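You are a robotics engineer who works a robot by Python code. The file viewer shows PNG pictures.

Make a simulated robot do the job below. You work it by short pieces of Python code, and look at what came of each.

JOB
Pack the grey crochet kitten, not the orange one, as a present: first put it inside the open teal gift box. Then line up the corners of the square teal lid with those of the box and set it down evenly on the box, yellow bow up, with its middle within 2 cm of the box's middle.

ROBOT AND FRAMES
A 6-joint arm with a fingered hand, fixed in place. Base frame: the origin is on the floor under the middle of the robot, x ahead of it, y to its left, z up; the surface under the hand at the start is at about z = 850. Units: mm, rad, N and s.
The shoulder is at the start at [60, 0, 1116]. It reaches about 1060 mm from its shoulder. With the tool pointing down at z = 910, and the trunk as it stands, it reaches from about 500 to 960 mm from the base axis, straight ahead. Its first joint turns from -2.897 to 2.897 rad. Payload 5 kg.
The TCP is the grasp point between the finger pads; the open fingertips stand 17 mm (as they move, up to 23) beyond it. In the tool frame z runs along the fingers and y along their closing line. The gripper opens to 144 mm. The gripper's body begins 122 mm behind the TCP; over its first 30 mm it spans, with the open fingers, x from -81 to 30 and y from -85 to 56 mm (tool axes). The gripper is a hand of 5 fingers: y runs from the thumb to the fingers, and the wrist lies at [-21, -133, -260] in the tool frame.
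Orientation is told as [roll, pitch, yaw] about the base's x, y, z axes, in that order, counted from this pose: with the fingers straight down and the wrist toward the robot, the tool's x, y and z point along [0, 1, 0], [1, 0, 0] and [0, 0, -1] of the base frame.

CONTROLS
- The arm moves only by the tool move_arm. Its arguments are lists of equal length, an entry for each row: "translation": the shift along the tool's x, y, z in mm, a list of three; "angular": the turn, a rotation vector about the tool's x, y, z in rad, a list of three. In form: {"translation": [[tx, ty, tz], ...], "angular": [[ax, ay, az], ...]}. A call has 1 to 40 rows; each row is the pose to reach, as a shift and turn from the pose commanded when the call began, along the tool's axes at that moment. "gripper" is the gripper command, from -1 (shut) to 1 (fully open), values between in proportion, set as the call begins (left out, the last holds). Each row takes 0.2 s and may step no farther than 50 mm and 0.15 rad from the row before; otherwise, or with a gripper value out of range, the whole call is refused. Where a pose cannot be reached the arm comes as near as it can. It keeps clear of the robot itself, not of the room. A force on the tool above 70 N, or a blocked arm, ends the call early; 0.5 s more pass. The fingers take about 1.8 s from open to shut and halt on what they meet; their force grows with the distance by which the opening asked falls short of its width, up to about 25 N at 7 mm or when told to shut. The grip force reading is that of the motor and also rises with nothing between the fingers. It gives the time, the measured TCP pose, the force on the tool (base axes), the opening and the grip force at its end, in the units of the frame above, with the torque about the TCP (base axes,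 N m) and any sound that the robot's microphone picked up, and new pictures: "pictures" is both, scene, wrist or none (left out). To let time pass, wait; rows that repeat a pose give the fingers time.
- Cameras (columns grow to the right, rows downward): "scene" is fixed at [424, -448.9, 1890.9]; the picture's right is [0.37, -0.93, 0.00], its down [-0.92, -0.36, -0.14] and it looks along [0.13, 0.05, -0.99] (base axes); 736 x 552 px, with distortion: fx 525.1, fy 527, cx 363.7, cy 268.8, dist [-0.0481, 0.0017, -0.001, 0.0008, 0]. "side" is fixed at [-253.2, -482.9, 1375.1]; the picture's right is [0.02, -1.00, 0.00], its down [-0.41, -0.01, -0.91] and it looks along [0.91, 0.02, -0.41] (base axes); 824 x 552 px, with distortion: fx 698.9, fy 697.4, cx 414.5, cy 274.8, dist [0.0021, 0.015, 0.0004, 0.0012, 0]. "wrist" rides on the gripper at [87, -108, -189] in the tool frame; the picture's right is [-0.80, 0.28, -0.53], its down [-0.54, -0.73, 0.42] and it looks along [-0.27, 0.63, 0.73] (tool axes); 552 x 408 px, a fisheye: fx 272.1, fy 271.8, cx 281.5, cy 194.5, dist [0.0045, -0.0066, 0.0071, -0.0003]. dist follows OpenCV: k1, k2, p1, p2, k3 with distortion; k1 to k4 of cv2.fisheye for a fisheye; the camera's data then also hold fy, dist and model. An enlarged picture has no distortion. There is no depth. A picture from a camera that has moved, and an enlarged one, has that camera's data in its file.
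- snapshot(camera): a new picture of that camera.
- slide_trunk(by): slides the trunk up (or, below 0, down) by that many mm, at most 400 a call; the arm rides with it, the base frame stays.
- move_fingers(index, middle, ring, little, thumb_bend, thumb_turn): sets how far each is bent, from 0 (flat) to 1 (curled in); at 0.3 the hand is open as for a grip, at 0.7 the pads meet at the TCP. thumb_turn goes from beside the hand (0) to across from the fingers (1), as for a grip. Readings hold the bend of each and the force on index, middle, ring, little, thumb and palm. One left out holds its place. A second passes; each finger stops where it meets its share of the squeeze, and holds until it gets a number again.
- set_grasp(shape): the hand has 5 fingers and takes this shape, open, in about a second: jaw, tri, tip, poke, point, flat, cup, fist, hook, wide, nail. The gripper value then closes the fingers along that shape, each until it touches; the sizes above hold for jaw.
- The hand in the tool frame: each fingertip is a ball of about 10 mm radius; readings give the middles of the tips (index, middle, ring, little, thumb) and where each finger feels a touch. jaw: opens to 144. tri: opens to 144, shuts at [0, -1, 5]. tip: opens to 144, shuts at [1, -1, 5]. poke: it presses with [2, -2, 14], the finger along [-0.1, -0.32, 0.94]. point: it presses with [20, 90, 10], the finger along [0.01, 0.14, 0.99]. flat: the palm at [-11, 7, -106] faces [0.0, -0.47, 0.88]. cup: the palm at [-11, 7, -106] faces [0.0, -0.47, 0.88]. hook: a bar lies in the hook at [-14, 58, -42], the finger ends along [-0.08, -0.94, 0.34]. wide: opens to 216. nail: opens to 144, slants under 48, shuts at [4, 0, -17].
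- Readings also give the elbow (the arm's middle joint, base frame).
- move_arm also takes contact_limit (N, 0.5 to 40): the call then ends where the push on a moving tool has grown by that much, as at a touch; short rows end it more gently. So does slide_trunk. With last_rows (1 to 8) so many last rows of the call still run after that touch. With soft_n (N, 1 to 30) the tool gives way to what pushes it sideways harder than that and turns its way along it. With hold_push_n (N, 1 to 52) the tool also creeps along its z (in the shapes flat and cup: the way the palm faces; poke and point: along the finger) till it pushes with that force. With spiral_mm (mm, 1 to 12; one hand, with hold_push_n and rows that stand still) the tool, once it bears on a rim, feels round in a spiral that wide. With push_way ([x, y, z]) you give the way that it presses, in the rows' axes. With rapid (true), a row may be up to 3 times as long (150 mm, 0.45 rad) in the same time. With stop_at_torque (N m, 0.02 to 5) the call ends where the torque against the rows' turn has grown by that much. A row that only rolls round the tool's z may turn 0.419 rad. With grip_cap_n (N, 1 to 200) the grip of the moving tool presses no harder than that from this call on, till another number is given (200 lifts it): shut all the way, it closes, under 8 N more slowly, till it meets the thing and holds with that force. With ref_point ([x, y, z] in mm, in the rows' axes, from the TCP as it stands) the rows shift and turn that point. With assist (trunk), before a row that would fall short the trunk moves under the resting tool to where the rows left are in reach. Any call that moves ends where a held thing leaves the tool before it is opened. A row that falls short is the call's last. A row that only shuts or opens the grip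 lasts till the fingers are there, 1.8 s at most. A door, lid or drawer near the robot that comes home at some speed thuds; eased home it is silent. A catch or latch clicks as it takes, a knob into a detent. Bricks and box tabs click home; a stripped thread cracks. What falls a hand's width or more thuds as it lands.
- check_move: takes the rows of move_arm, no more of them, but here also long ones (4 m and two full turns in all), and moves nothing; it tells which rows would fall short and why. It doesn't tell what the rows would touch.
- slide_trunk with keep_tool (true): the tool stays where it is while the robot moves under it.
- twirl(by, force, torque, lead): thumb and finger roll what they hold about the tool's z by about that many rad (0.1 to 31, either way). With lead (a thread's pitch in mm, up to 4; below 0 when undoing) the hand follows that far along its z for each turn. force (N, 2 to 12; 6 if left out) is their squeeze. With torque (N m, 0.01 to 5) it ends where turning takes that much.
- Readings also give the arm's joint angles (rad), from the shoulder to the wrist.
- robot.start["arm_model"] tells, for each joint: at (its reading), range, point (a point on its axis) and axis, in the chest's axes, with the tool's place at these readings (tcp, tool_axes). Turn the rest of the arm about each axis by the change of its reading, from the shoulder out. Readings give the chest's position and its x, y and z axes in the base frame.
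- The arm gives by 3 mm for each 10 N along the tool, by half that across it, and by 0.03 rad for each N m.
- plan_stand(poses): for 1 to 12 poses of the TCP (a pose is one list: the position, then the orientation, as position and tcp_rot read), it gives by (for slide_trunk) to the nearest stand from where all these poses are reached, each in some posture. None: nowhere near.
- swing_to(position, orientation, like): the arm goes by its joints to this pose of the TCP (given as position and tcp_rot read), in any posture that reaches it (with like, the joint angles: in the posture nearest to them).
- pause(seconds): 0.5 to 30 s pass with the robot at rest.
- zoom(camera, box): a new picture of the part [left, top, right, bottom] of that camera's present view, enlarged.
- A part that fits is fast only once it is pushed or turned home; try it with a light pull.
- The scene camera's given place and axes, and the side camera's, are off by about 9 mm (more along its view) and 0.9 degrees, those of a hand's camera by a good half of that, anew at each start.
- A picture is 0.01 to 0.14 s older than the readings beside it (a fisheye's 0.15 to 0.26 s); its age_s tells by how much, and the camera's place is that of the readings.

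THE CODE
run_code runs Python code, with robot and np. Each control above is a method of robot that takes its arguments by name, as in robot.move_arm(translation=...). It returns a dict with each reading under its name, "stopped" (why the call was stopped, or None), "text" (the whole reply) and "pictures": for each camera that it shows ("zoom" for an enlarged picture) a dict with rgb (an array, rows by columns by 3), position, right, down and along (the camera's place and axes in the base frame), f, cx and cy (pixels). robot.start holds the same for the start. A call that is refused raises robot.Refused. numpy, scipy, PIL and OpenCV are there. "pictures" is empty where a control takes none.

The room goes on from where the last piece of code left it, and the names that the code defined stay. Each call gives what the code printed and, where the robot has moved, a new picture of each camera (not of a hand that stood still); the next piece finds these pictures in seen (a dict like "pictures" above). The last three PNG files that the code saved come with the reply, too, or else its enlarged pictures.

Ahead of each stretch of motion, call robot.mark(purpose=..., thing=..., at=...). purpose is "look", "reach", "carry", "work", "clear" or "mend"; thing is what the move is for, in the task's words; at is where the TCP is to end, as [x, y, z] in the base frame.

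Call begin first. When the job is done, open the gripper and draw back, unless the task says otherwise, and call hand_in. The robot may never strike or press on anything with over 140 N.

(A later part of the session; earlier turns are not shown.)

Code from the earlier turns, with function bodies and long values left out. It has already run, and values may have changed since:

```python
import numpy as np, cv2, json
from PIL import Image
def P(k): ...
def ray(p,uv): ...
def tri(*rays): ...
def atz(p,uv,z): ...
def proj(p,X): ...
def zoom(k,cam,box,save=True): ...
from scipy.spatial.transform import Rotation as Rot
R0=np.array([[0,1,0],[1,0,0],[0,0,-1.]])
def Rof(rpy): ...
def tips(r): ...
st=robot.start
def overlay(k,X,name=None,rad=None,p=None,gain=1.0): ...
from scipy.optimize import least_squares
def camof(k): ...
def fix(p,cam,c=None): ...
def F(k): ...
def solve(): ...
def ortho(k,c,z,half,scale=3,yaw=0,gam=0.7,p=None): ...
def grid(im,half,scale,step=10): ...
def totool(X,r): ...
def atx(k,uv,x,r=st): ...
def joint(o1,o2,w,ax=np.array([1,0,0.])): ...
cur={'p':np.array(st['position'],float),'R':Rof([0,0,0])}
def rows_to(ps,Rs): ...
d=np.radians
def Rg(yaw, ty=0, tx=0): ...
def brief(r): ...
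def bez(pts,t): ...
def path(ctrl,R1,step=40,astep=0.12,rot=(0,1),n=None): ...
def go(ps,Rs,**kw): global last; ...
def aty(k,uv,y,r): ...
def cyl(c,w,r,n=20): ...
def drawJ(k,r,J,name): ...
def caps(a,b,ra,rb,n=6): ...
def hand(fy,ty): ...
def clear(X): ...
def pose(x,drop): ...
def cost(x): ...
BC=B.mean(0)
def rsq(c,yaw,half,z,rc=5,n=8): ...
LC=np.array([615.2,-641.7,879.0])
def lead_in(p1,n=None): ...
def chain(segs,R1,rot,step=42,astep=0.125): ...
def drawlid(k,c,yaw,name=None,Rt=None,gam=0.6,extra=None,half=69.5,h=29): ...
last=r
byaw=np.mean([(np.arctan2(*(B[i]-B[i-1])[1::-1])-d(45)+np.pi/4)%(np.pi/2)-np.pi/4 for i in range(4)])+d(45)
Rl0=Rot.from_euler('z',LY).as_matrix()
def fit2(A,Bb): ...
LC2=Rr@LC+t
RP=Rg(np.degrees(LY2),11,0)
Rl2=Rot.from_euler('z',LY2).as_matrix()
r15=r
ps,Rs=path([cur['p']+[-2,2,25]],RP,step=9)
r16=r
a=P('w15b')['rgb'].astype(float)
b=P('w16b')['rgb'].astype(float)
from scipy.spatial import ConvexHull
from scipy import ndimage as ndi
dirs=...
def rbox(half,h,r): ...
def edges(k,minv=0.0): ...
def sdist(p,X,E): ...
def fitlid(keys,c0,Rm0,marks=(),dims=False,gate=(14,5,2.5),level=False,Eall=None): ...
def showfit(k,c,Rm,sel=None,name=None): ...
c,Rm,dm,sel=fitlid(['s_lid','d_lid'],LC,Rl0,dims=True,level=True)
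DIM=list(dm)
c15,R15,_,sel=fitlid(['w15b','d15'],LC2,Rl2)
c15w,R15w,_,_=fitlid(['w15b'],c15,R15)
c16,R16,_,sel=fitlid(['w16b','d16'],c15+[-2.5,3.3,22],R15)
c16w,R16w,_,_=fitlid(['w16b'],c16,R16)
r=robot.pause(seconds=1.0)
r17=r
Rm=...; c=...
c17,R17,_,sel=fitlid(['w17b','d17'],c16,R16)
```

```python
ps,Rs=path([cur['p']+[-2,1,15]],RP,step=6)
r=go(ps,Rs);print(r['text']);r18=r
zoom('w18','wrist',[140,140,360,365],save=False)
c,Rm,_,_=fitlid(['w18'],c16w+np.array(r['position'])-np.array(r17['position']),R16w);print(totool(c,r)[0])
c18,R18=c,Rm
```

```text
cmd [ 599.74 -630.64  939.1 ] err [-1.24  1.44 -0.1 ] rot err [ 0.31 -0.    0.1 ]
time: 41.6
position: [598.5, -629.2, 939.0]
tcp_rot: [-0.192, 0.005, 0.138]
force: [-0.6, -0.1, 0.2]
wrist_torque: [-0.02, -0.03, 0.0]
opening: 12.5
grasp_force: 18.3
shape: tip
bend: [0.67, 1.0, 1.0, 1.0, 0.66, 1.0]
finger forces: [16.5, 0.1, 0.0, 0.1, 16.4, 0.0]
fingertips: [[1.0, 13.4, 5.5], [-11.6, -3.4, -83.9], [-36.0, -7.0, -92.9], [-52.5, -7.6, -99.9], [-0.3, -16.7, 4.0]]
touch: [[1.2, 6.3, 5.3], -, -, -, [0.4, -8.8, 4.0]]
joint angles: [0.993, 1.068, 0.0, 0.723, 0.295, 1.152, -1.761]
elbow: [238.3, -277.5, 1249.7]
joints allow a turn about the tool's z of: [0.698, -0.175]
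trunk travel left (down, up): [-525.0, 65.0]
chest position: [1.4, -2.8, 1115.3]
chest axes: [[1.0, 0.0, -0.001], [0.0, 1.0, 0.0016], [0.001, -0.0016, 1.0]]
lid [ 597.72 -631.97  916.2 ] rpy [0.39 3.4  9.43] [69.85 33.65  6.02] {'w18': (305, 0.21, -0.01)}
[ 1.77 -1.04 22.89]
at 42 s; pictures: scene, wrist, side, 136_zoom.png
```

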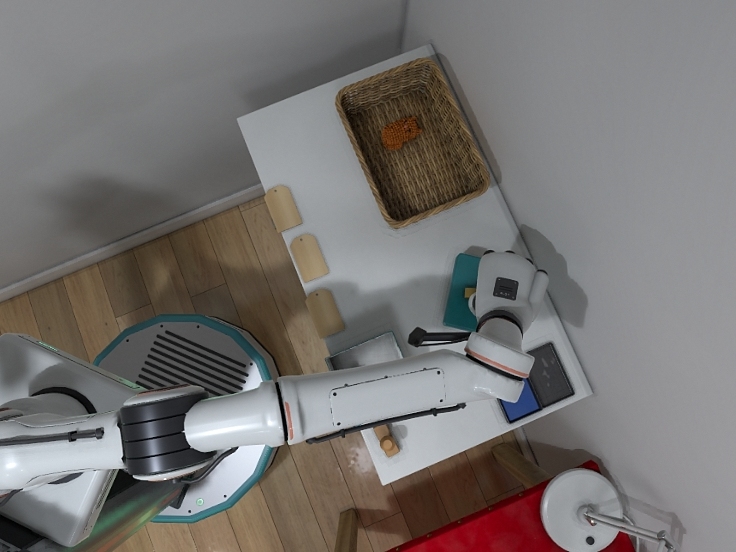

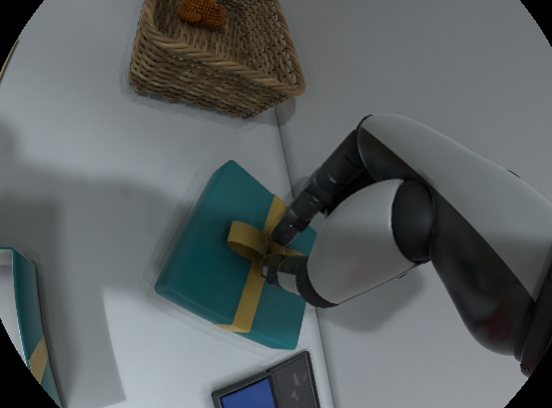

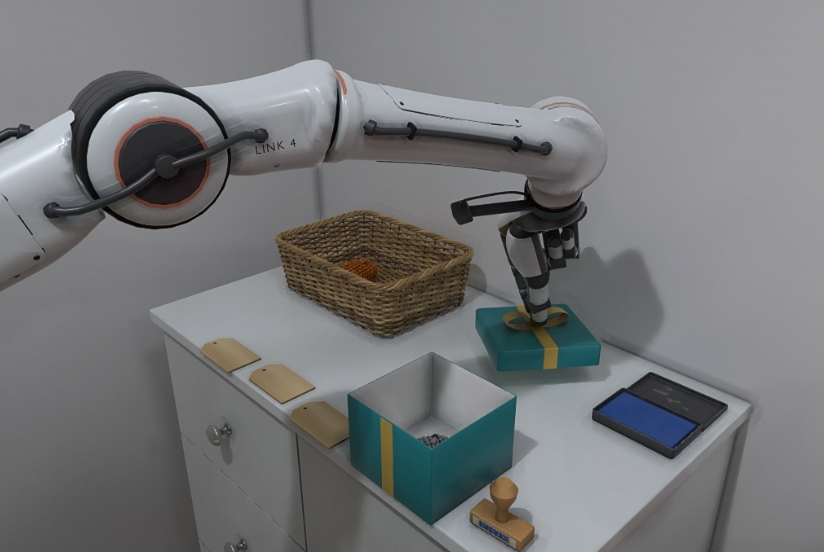

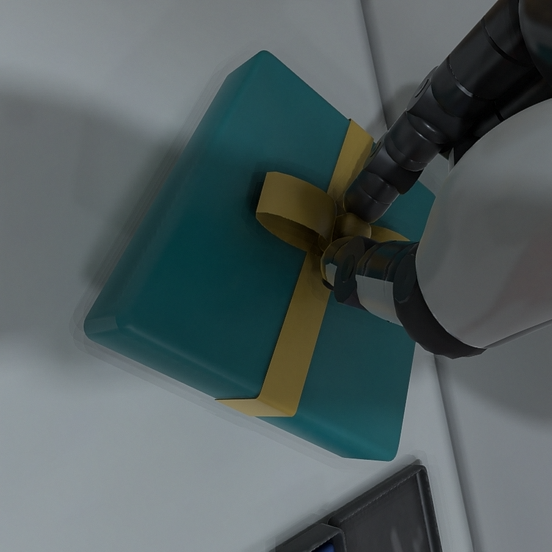

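```python
def shift(ka,kb,box):
    x0,y0,x1,y1=box
    def f(k):
        im=P(k)['rgb'].astype(np.float32);g=(im[...,0]-im[...,2])/(im.sum(2)+10);return cv2.GaussianBlur(g,(0,0),1.0)
    a=f(ka)[y0:y1,x0:x1];b=f(kb);Wm=np.array([[1,0,x0],[0,1,y0]],np.float32)
    cc,Wm=cv2.findTransformECC(a,b,Wm,cv2.MOTION_TRANSLATION,(3,100,1e-6),None,1)
    return np.array([Wm[0,2]-x0,Wm[1,2]-y0]),round(cc,3)
for a,b in [('w15b','w16b'),('w16b','w17b'),('w17b','w18')]:
    print(a,b,shift(a,b,(240,160,320,250)),shift(a,b,(240,360,320,430)))
```

```text
w15b w16b (array([-8.19,  5.07], dtype=float32), 0.997) (array([-5.4 ,  4.08], dtype=float32), 0.993)
w16b w17b (array([-0.01,  0.01], dtype=float32), 1.0) (array([0.02, 0.  ], dtype=float32), 1.0)
w17b w18 (array([-0.3 , -0.28], dtype=float32), 0.994) (array([-0.04,  0.08], dtype=float32), 0.999)
at 42 s; pictures: none, as the robot has not moved
```

```python
Rt=Rof(r17['tcp_rot']);t_l=totool(c17,r17)[0];R_l=Rt.T@R17;print(t_l)
RLT=Rot.from_euler('z',byaw-np.pi/2).as_matrix()
RO=RLT@R_l.T
OV=np.array([BC[0],BC[1],BC[2]+14+30.5])-RO@t_l
p0=cur['p'].copy()
ps,Rs=chain([[p0+[0,0,110],p0+[-45,29,120],OV+[30,-19,45],OV]],RO,(15,25),step=30,astep=0.09)
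def lidclear(p,R):
    X=(rsq([0,0],0,70,-30.5,n=3));X=np.vstack([X[i]*(1-t)+X[i-1]*t for i in range(len(X)) for t in np.linspace(0,1,12)])
    X=(X@R_l.T+t_l)@R.T+p;L=(X-[BC[0],BC[1],0])@Rot.from_euler('z',byaw).as_matrix()
    return np.hypot(np.maximum(np.abs(L[:,:2]).max(1)-64.5,0),np.maximum(L[:,2]-BC[2],0)).min()
print(len(ps),[round(lidclear(p,R)) for p,R in zip(ps,Rs)],OV,Rot.from_matrix(RO@R0.T).as_euler('xyz',degrees=True))
chk=robot.check_move(**rows_to(ps+[OV-[0,0,42]],Rs+[RO]));print(chk['text'][:200])
if chk['text'].startswith('every row') and min(lidclear(p,R) for p,R in zip(ps,Rs))>12:
    robot.mark(purpose='carry',thing='square teal lid',at=(OV-[0,0,41]).tolist())
    r=go(ps,Rs);print(r['text']);r19=r
    zoom('d19','side',[320,305,550,530],save=True)
    zoom('w19','wrist',[130,140,360,385],save=True)
    zoom('s19','scene',[310,310,445,445],save=True)
```

```text
[ 2.06 -1.72 22.17]
17 [97, 96, 94, 89, 80, 68, 57, 50, 50, 50, 47, 43, 38, 32, 26, 19, 15] [ 378.36 -488.67 1013.84] [-11.54  -3.2  -46.53]
every row is in reach
fingertips at the last pose, as now bent (base frame): [[387.0, -498.0, 968.0], [375.0, -478.0, 1055.0], [357.0, -490.0, 1070.0], [345.0, -500.0, 1080.0], [366.0, -476.0, 967.0]]
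cmd [ 378.36 -488.67 1013.84] err [-1.16  2.37  0.06] rot err [ 0.17  0.04 -0.28]
time: 46.0
position: [377.2, -486.3, 1013.9]
tcp_rot: [-0.201, -0.052, -0.808]
force: [0.3, -0.5, 0.1]
wrist_torque: [-0.01, 0.0, 0.0]
opening: 11.8
grasp_force: 18.1
shape: tip
bend: [0.67, 1.0, 1.0, 1.0, 0.66, 1.0]
finger forces: [16.0, 0.0, 0.1, 0.0, 16.0, 0.1]
fingertips: [[1.0, 13.4, 5.5], [-11.6, -3.4, -83.9], [-35.6, -5.6, -93.4], [-53.5, -8.0, -101.3], [-0.3, -16.7, 4.0]]
touch: [[1.2, 7.1, 5.2], -, -, -, [1.5, -9.4, 3.9]]
joint angles: [0.983, 0.086, 0.0, 2.084, -0.262, 0.295, -0.148]
elbow: [99.5, -58.5, 1465.3]
joints allow a turn about the tool's z of: [0.0, 0.0]
trunk travel left (down, up): [-525.0, 65.0]
chest position: [-0.1, -0.8, 1114.9]
chest axes: [[1.0, 0.0, -0.0003], [0.0, 1.0, 0.0007], [0.0003, -0.0007, 1.0]]
at 46 s; pictures: scene, wrist, side, d19.png, w19.png, s19.png
```

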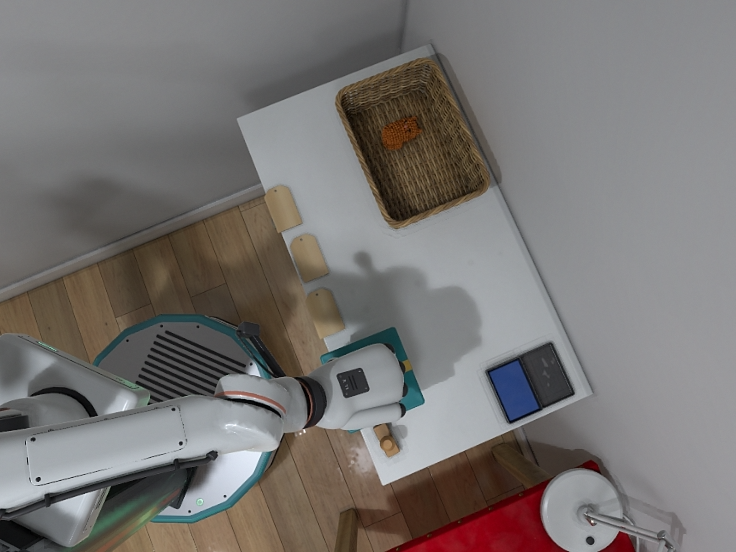

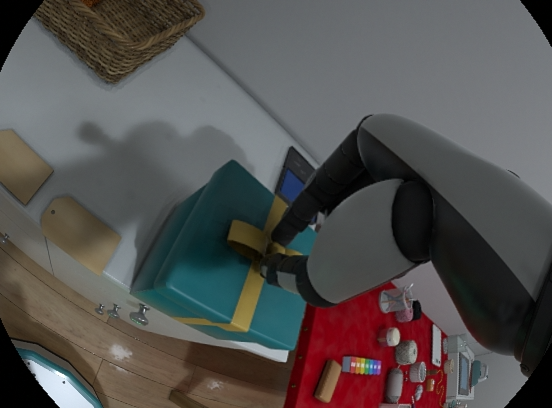

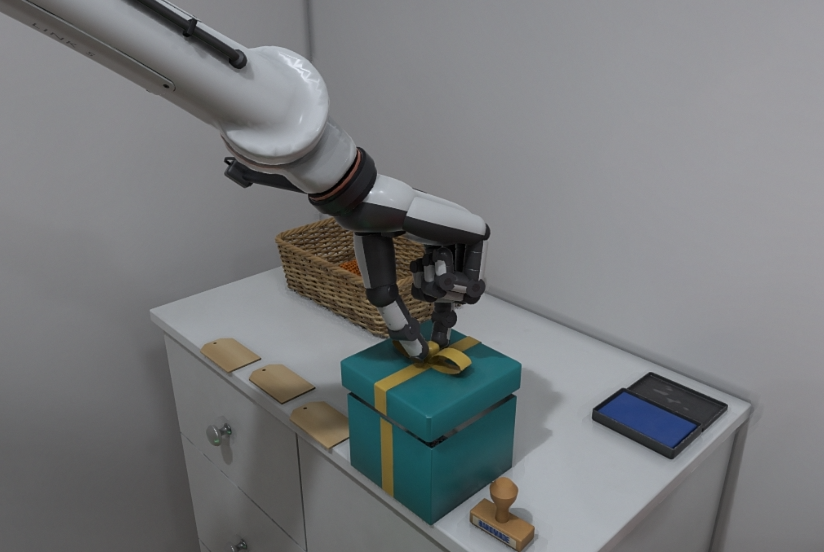

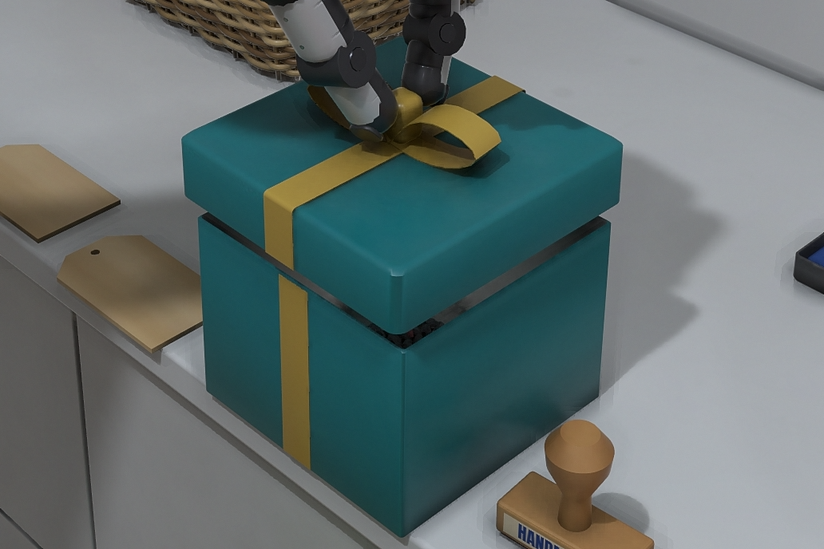

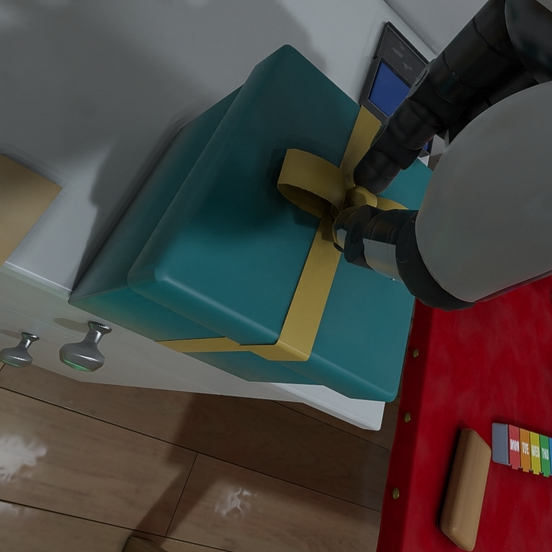

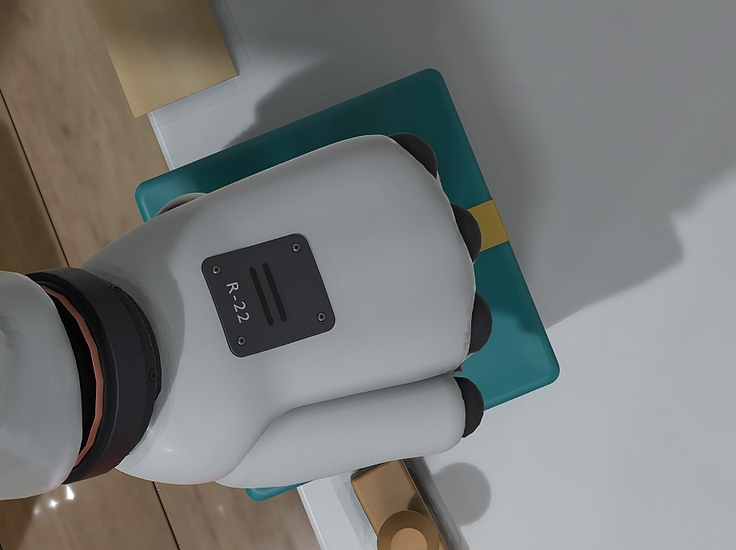

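```python
Rt=Rof(r19['tcp_rot']);cg=np.array(r19['position'])+Rt@t_l;Rgs=Rt@R_l
print('predicted',cg,Rot.from_matrix(Rgs).as_euler('xyz',degrees=True))
E={k:edges(k,45) for k in ['d19','s19','w19']}
E['d19']=E['d19'][E['d19'][:,1]<205]
c19,R19,_,sel=fitlid(['d19','s19'],cg,Rgs,Eall=E,gate=(10,4,2))
showfit('d19',c19,R19,sel);showfit('s19',c19,R19,sel)
c19w,R19w,_,selw=fitlid(['d19','s19','w19'],c19,R19,Eall=E,gate=(6,3,2))
showfit('w19',c19w,R19w,selw)
# the box in the same two cameras
for ks,kd,cs,cd in [('s_box','d_box',[(139,199),(446,71),(577,384),(265,517)],[(145,157),(389,35),(633,162),(387,316)])]:
    Bx=np.array([tri(ray(F(ks),a),ray(F(kd),b))[0] for a,b in zip(cs,cd)]);print(Bx,Bx.mean(0))
DL=list(DIM);DIM=[64.5,97,1.0]
Eb={k:edges(k,45) for k in ['s7','d11']}
cb,Rbx,dmb,selb=fitlid(['s7','d11'],BC,Rot.from_euler('z',byaw).as_matrix(),Eall=Eb,dims=True,level=True,gate=(3,2,1.5))
DIM=DL
```

```text
predicted [ 375.07 -487.55  991.7 ] [  0.03   0.22 -44.49]
lid [ 376.8  -487.96  990.91] rpy [ -0.19  -0.43 -45.51] [69.85 33.65  6.02] {'d19': (200, 0.22, 0.0), 's19': (301, 0.04, 0.01)}
lid [ 376.83 -487.95  991.09] rpy [ -0.56  -0.03 -45.47] [69.85 33.65  6.02] {'d19': (200, 0.26, 0.06), 's19': (301, 0.03, 0.04), 'w19': (45, 0.16, -0.49)}
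[[ 375.63 -398.23  946.91]
 [ 468.05 -489.54  946.46]
 [ 376.84 -581.72  947.53]
 [ 284.37 -490.35  947.57]] [ 376.22 -489.96  947.12]
lid [ 376.26 -489.6   947.95] rpy [-0.   -0.   45.34] [65.55 97.94  1.94] {'s7': (4, 0.07, 0.1), 'd11': (204, 0.07, -0.0)}
at 46 s; pictures: d19_fit.png, s19_fit.png, w19_fit.png
```

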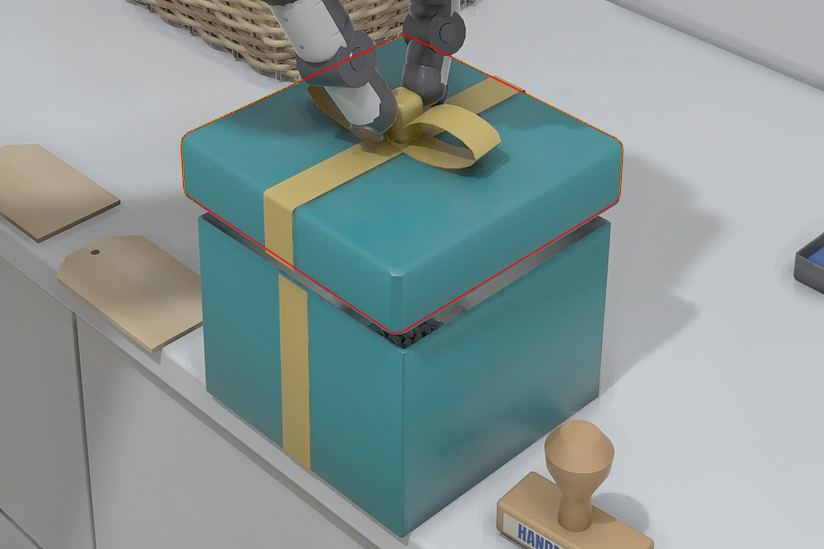

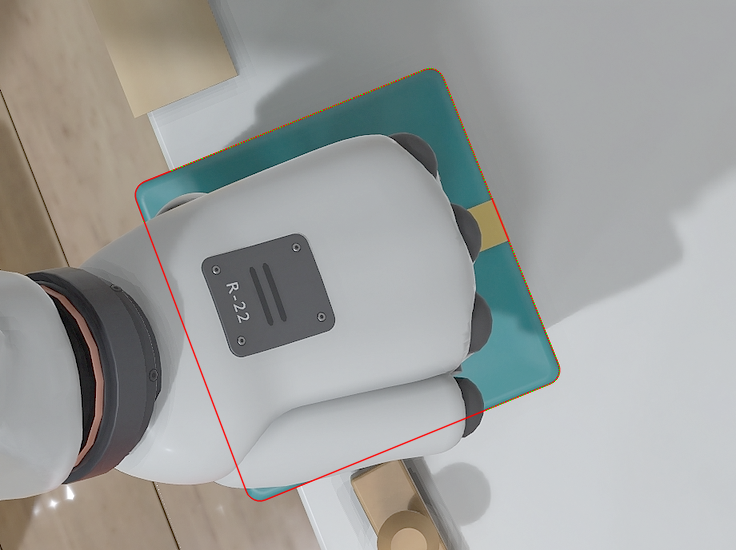

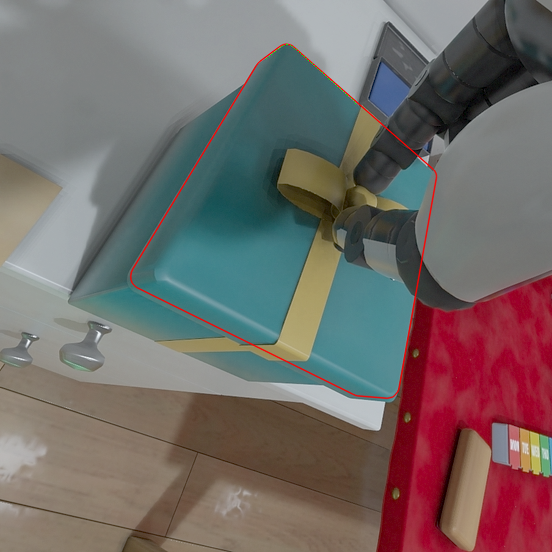

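```python
AM=st['arm_model']
def FK(q,chest):
    p=np.array(AM['tcp'],float);R=np.array(AM['tool_axes'],float).T
    for i in range(6,-1,-1):
        a=np.array(AM['axis'][i],float)
        if not a.any(): continue
        Q=Rot.from_rotvec(a/np.linalg.norm(a)*(q[i]-AM['at'][i])).as_matrix();o=np.array(AM['point'][i])
        p=o+Q@(p-o);R=Q@R
    return p+chest,R
q=np.array(r19['joint angles']);ch=np.array(r19['chest position']);pf,Rf=FK(q,ch);print(pf,r19['position'])
for dz in (0,-10,-20,-30,-42):
    def e(x):
        p,R=FK(x,ch);return np.r_[p-(pf+[-0.6,-1.9,dz]),300*Rot.from_matrix(R@(Rot.from_euler('z',d(0.8)).as_matrix()@Rf).T).as_rotvec(),x[2]]
    q=least_squares(e,q).x;print(dz,np.round(q,3))
```

```text
[ 376.36 -486.25 1013.46] [377.2, -486.3, 1013.9]
0 [ 0.99  0.09  0.    2.08 -0.2   0.29 -0.22]
-10 [ 0.99  0.1   0.    2.09 -0.21  0.26 -0.2 ]
-20 [ 0.99  0.12 -0.    2.1  -0.22  0.23 -0.17]
-30 [ 0.99  0.14  0.    2.11 -0.23  0.21 -0.14]
-42 [ 0.99  0.15  0.    2.12 -0.26  0.17 -0.1 ]
at 46 s; pictures: none, as the robot has not moved
```

```python
BCx=np.array([376.24,-489.8,947.1]);BY=d(45.3)
def correct(c,Rm,dz):
    Q=Rot.from_euler('z',BY-np.pi/2).as_matrix()@Rm.T
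    pm=np.array(last['position']);tgt=np.r_[BCx[:2],c[2]+dz]
    p_new=tgt+Q@(pm-c)
    return cur['p']+(p_new-pm),Q@cur['R']
Rm=Rot.from_matrix([R19,R19w]).mean().as_matrix()
p1,R1=correct(c19,Rm,-9.5);print(p1-cur['p'])
ps,Rs=path([np.r_[p1[:2],p1[2]+5],p1],R1,n=3)
robot.mark(purpose='carry',thing='square teal lid',at=(p1-[0,0,31]).tolist())
r=go(ps,Rs);brief(r);r20=r
def measure(tag,cg,Rg_,ymax=None):
    zoom('d'+tag,'side',[320,305,550,530],save=False);zoom('s'+tag,'scene',[310,310,445,445],save=False)
    E={k+tag:edges(k+tag,45) for k in 'ds'}
    ym=proj(F('d'+tag),rsq([0,0],0,70,-27)@Rg_.T+cg)
    yl=max(ym[ym[:,0].argmin(),1],ym[ym[:,0].argmax(),1])
    E['d'+tag]=E['d'+tag][E['d'+tag][:,1]<yl]
    c,Rm,_,sel=fitlid(list(E),cg,Rg_,Eall=E,gate=(10,4,2))
    showfit('d'+tag,c,Rm,sel);showfit('s'+tag,c,Rm,sel)
    print('offset from box',c-BCx,'yaw',Rot.from_matrix(Rm).as_euler('xyz',degrees=True)[2]-np.degrees(BY-np.pi/2))
    return c,Rm
c20,R20=measure('20',c19+np.array(r20['position'])-np.array(r19['position']),R19)
```

```text
[-0.62 -2.01 -9.49]
cmd [ 377.74 -490.68 1004.35] err [-0.64  0.48  0.25] rot err [-0.01 -0.07  0.02]
stopped : None
time : 46.9
position : [377.1, -490.2, 1004.6]
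tcp_rot : [-0.196, -0.052, -0.799]
force : [0.3, 0.1, 0.3]
wrist_torque : [0.02, 0.02, 0.0]
opening : 11.8
grasp_force : 18.2
bend : [0.67, 1.0, 1.0, 1.0, 0.66, 1.0]
finger forces : [16.1, 0.0, 0.0, 0.0, 16.0, 0.0]
fingertips : [[1.0, 13.4, 5.5], [-11.6, -3.4, -83.9], [-35.6, -5.6, -93.4], [-53.5, -8.0, -101.3], [-0.3, -16.7, 4.0]]
joint angles : [0.993, 0.105, 0.0, 2.087, -0.188, 0.265, -0.213]
elbow : [100.0, -61.1, 1464.4]
chest position : [-0.2, -0.8, 1115.0]
touch : [[1.2, 7.3, 4.8], None, None, None, [1.0, -9.2, 3.1]]
joints allow a turn about the tool's z of : [0.0, 0.0]
lid [ 377.18 -490.67  981.24] rpy [  0.33  -0.53 -44.97] [69.85 33.65  6.02] {'d20': (187, 0.14, -0.05), 's20': (299, 0.06, -0.0)}
offset from box [ 0.94 -0.87 34.14] yaw -0.2679808867885711
at 47 s; pictures: scene, wrist, side, d20_fit.png, s20_fit.png
```

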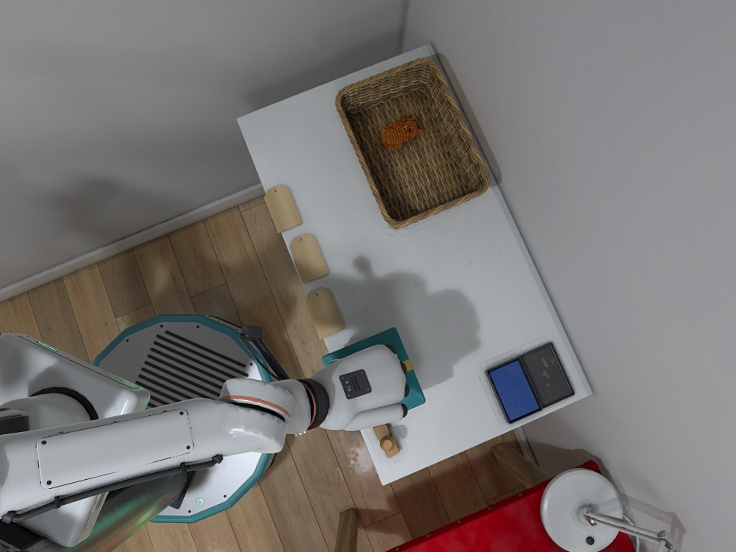

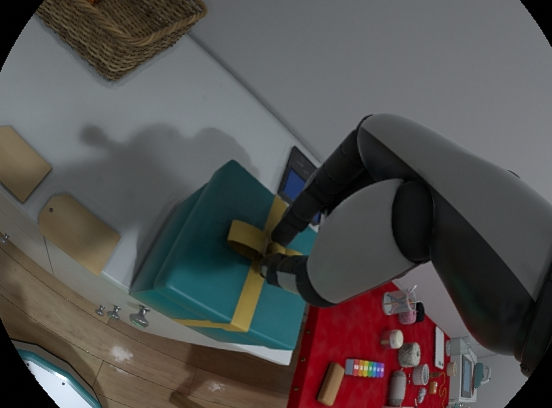

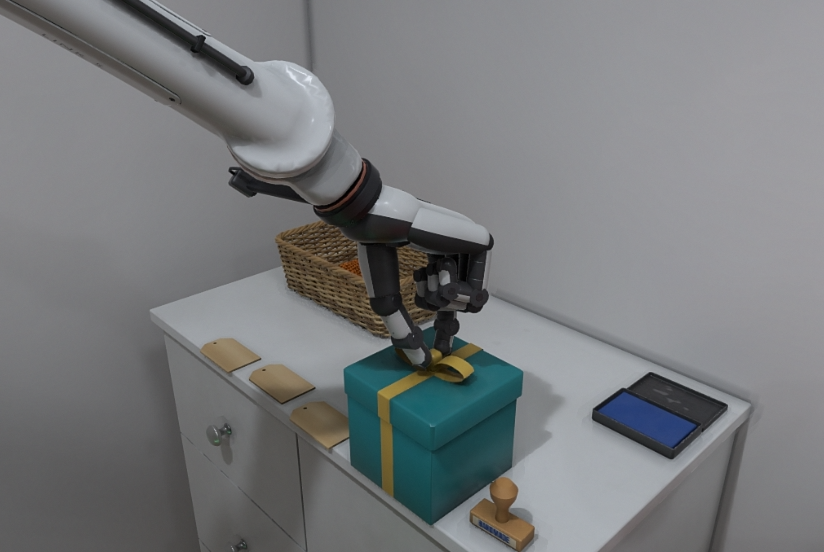

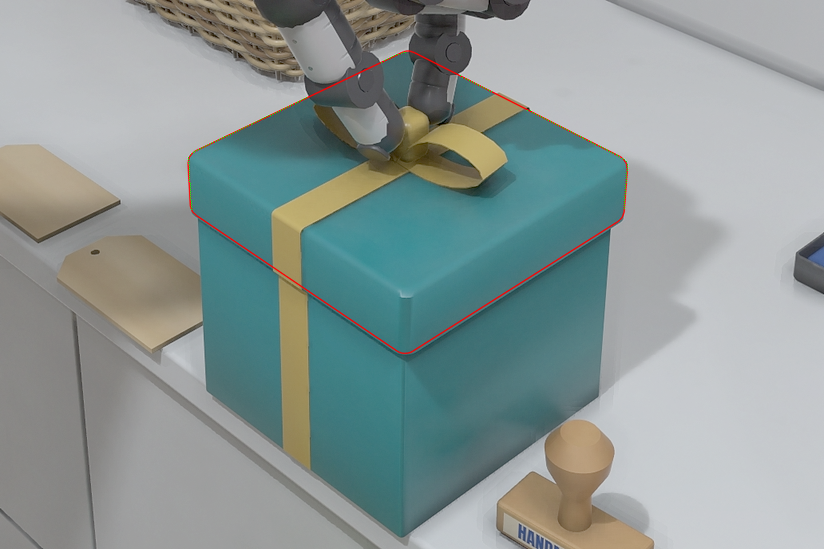

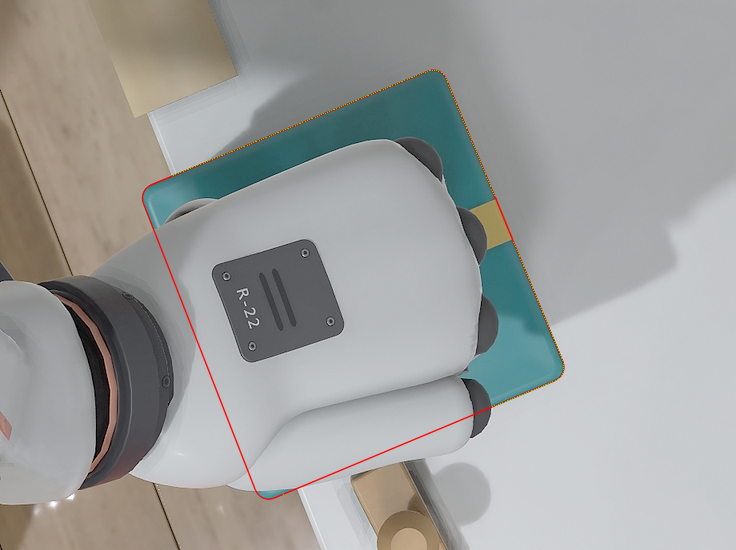

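```python
p0=cur['p'].copy();dxy=np.array([-0.8,0.5,0])
zs=[2,5,8,12,16,20,23,26,28,30,32,34]
ps=[p0+dxy+[0,0,-z] for z in zs]
robot.mark(purpose='carry',thing='square teal lid',at=(p0+dxy-[0,0,30]).tolist())
r=go(ps,[cur['R']]*len(ps),contact_limit=3);print(r['text']);r21=r
c21,R21=measure('21',c20+np.array(r21['position'])-np.array(r20['position']),R20)
```

```text
cmd [ 376.6 -488.8  975.1] err [0. 0. 0.] rot err [0. 0. 0.]
time: 49.9
position: [376.6, -488.8, 975.1]
tcp_rot: [-0.196, -0.052, -0.799]
force: [0.3, 0.9, -0.3]
wrist_torque: [-0.03, 0.05, -0.02]
opening: 11.8
grasp_force: 17.6
shape: tip
bend: [0.67, 1.0, 1.0, 1.0, 0.66, 1.0]
finger forces: [16.1, 0.0, 0.0, 0.0, 16.3, 0.0]
fingertips: [[1.0, 13.4, 5.5], [-11.6, -3.4, -83.9], [-35.6, -5.6, -93.4], [-53.5, -8.0, -101.3], [-0.3, -16.7, 4.0]]
touch: [[2.1, 6.6, 5.5], -, -, -, [0.4, -8.3, 4.1]]
joint angles: [0.995, 0.148, 0.0, 2.115, -0.218, 0.183, -0.141]
elbow: [110.0, -77.4, 1459.2]
joints allow a turn about the tool's z of: [0.0, 0.0]
trunk travel left (down, up): [-525.0, 65.0]
chest position: [-0.2, -0.8, 1114.9]
chest axes: [[1.0, 0.0, -0.0003], [0.0, 1.0, 0.0007], [0.0003, -0.0007, 1.0]]
stopped in row 12: the force on the tool changed by as much as was asked; the commanded pose now lies on the row's line, as far along as the tool got
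lid [ 376.05 -490.74  952.58] rpy [ -0.2    0.11 -44.64] [69.85 33.65  6.02] {'d21': (184, 0.14, -0.06), 's21': (291, 0.05, 0.01)}
offset from box [-0.19 -0.94  5.48] yaw 0.06171683628834046
at 50 s; pictures: scene, wrist, side, d21_fit.png, s21_fit.png
```

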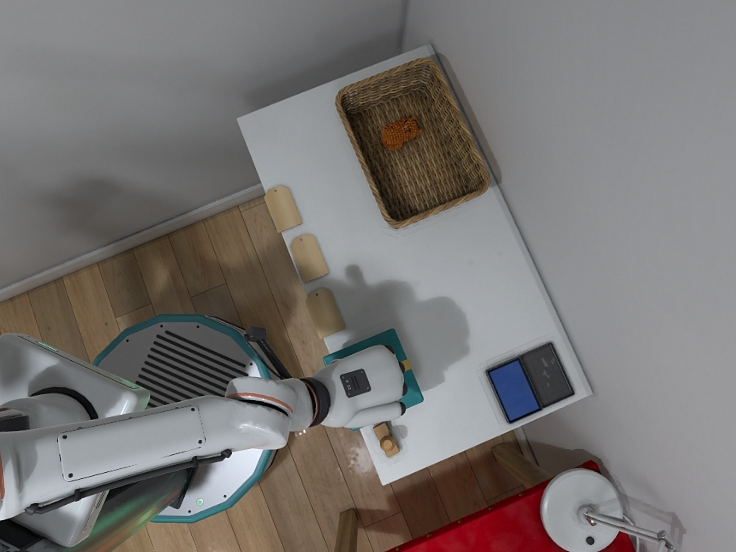

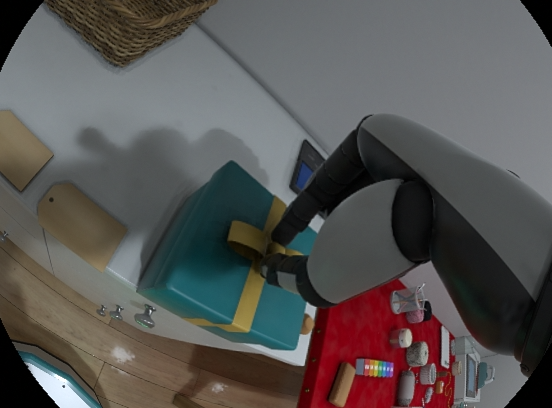

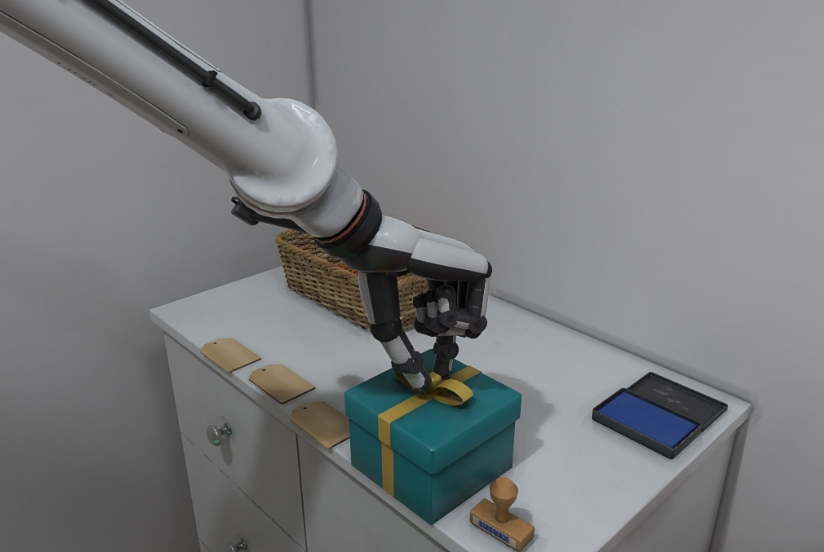

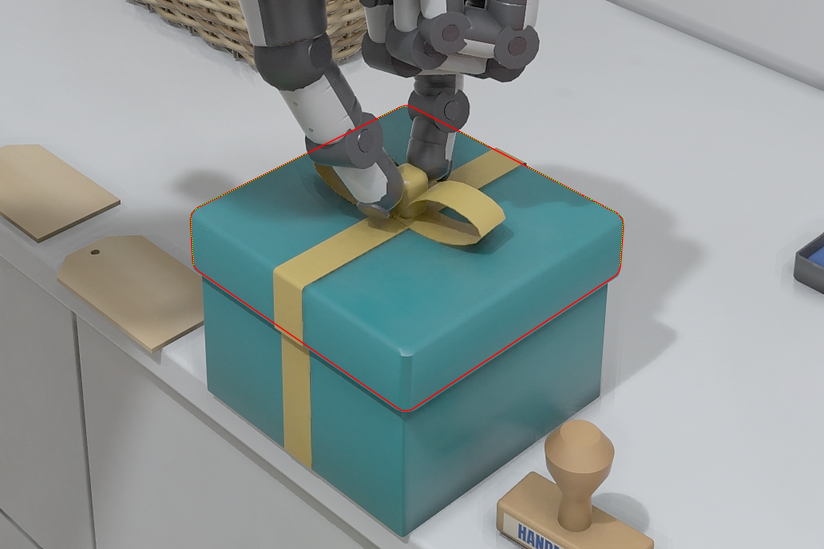

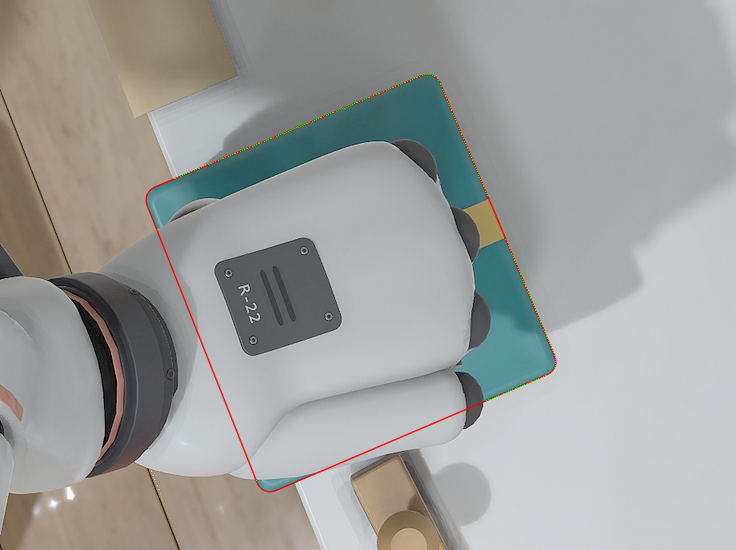

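```python
p0=cur['p'].copy();pe=p0+np.array([20,60,175])
ps,Rs=path([p0+[0,0,80],p0+[3,10,140],pe],cur['R'],step=36)
ps=[p0,p0]+ps;Rs=[cur['R']]*2+Rs
chk=robot.check_move(**rows_to(ps,Rs));print(chk['text'][:100])
if chk['text'].startswith('every row'):
    robot.mark(purpose='clear',thing='square teal lid',at=pe.tolist())
    r=go(ps,Rs,gripper=1);print(r['text']);r22=r
    c22,R22=measure('22',c21,R21)
    a=st['pictures']['scene']['rgb'];b=robot.snapshot(camera='scene')['pictures']['scene']['rgb']
    Image.fromarray(np.hstack([a[30:500,220:620],b[30:500,220:620]])).save('before_after.png')
```

```text
every row is in reach
fingertips at the last pose, as now bent (base frame): [[407.0, -439.0, 1146.0
cmd [ 396.6 -428.8 1150.1] err [ 0.6 -2.2 -0.5] rot err [-0.16  0.05  0.09]
time: 57.3
position: [397.2, -431.0, 1149.6]
tcp_rot: [-0.195, -0.055, -0.8]
force: [0.1, -0.1, -0.9]
wrist_torque: [0.0, -0.01, -0.03]
opening: 133.0
grasp_force: 0.1
shape: tip
bend: [0.32, 0.93, 0.95, 0.96, 0.34, 0.97]
finger forces: [0.0, 0.0, 0.1, 0.0, 0.1, 0.1]
fingertips: [[-0.5, 75.7, 4.4], [-12.9, -4.1, -66.6], [-35.2, -10.3, -78.3], [-51.8, -11.1, -88.2], [0.1, -82.2, 3.6]]
joint angles: [0.867, -0.14, 0.0, 1.974, -0.377, 0.696, -0.187]
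elbow: [53.3, 8.0, 1471.4]
joints allow a turn about the tool's z of: [2.618, -1.92]
trunk travel left (down, up): [-525.0, 65.0]
chest position: [-0.2, -0.5, 1115.0]
chest axes: [[1.0, 0.0, -0.0003], [0.0, 1.0, 0.0004], [0.0003, -0.0004, 1.0]]
lid [ 376.14 -491.29  952.63] rpy [ -0.14   0.12 -44.63] [69.85 33.65  6.02] {'d22': (245, 0.13, -0.03), 's22': (241, 0.06, 0.01)}
offset from box [-0.1  -1.49  5.53] yaw 0.07069007194022703
at 58 s; pictures: scene, wrist, side, d22_fit.png, s22_fit.png, before_after.png
```

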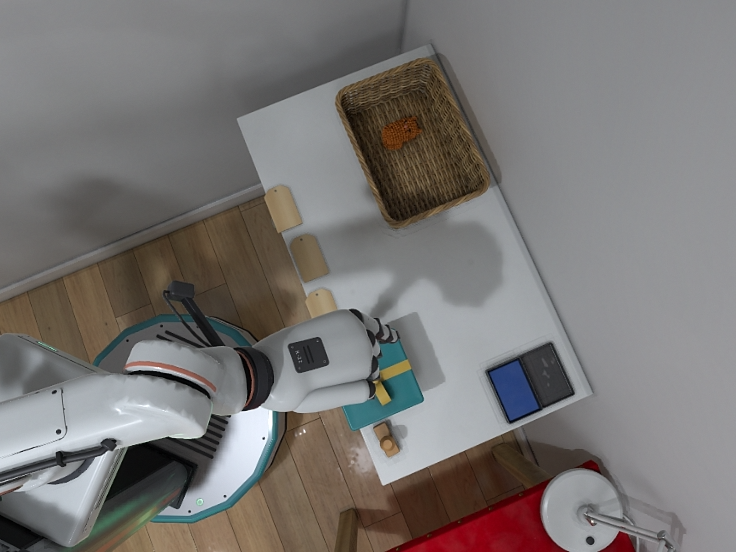

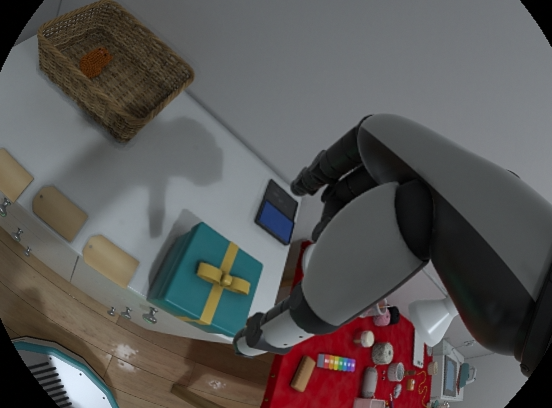

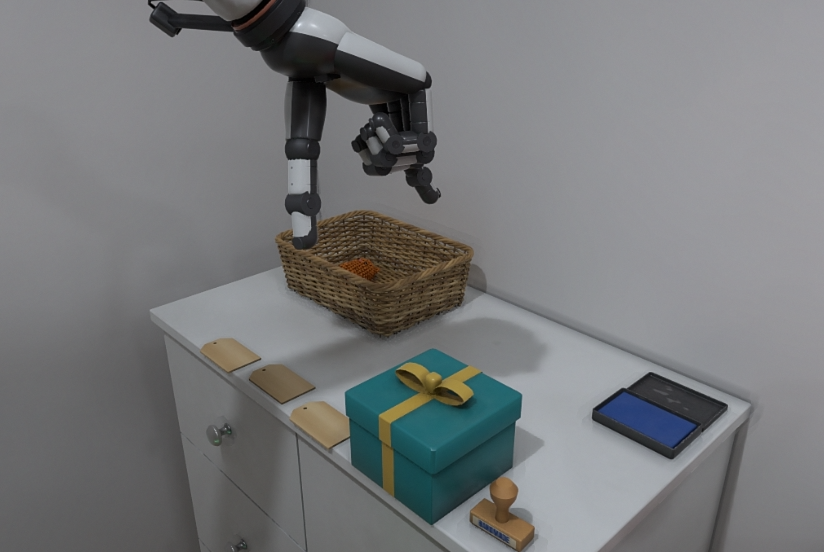

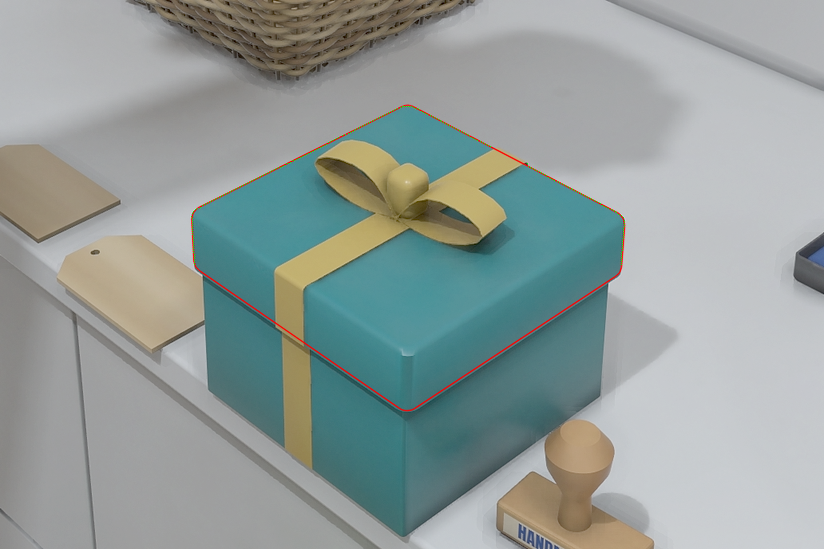

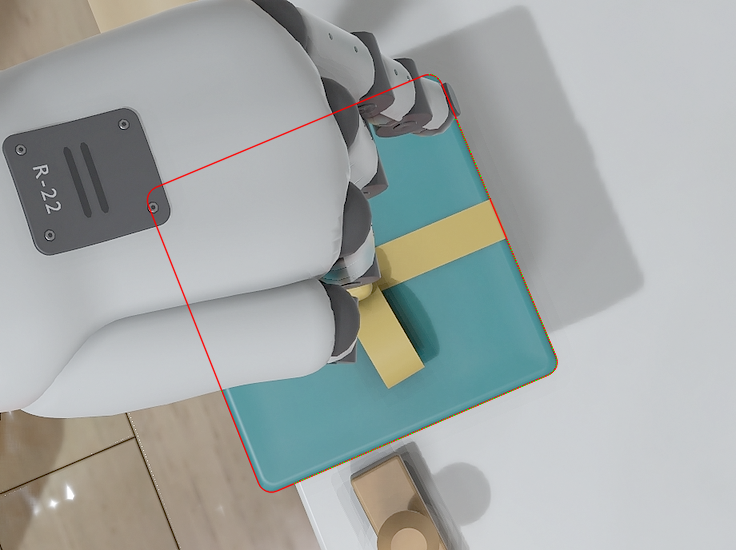

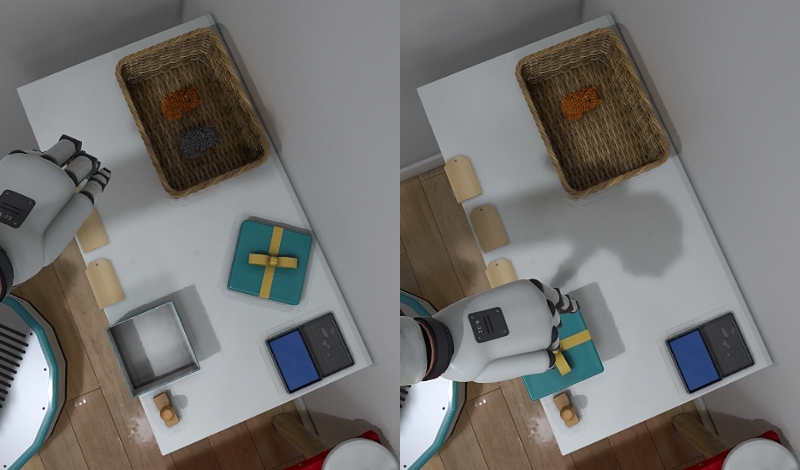

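Request:
hand_in()

```text
Handed in.
```

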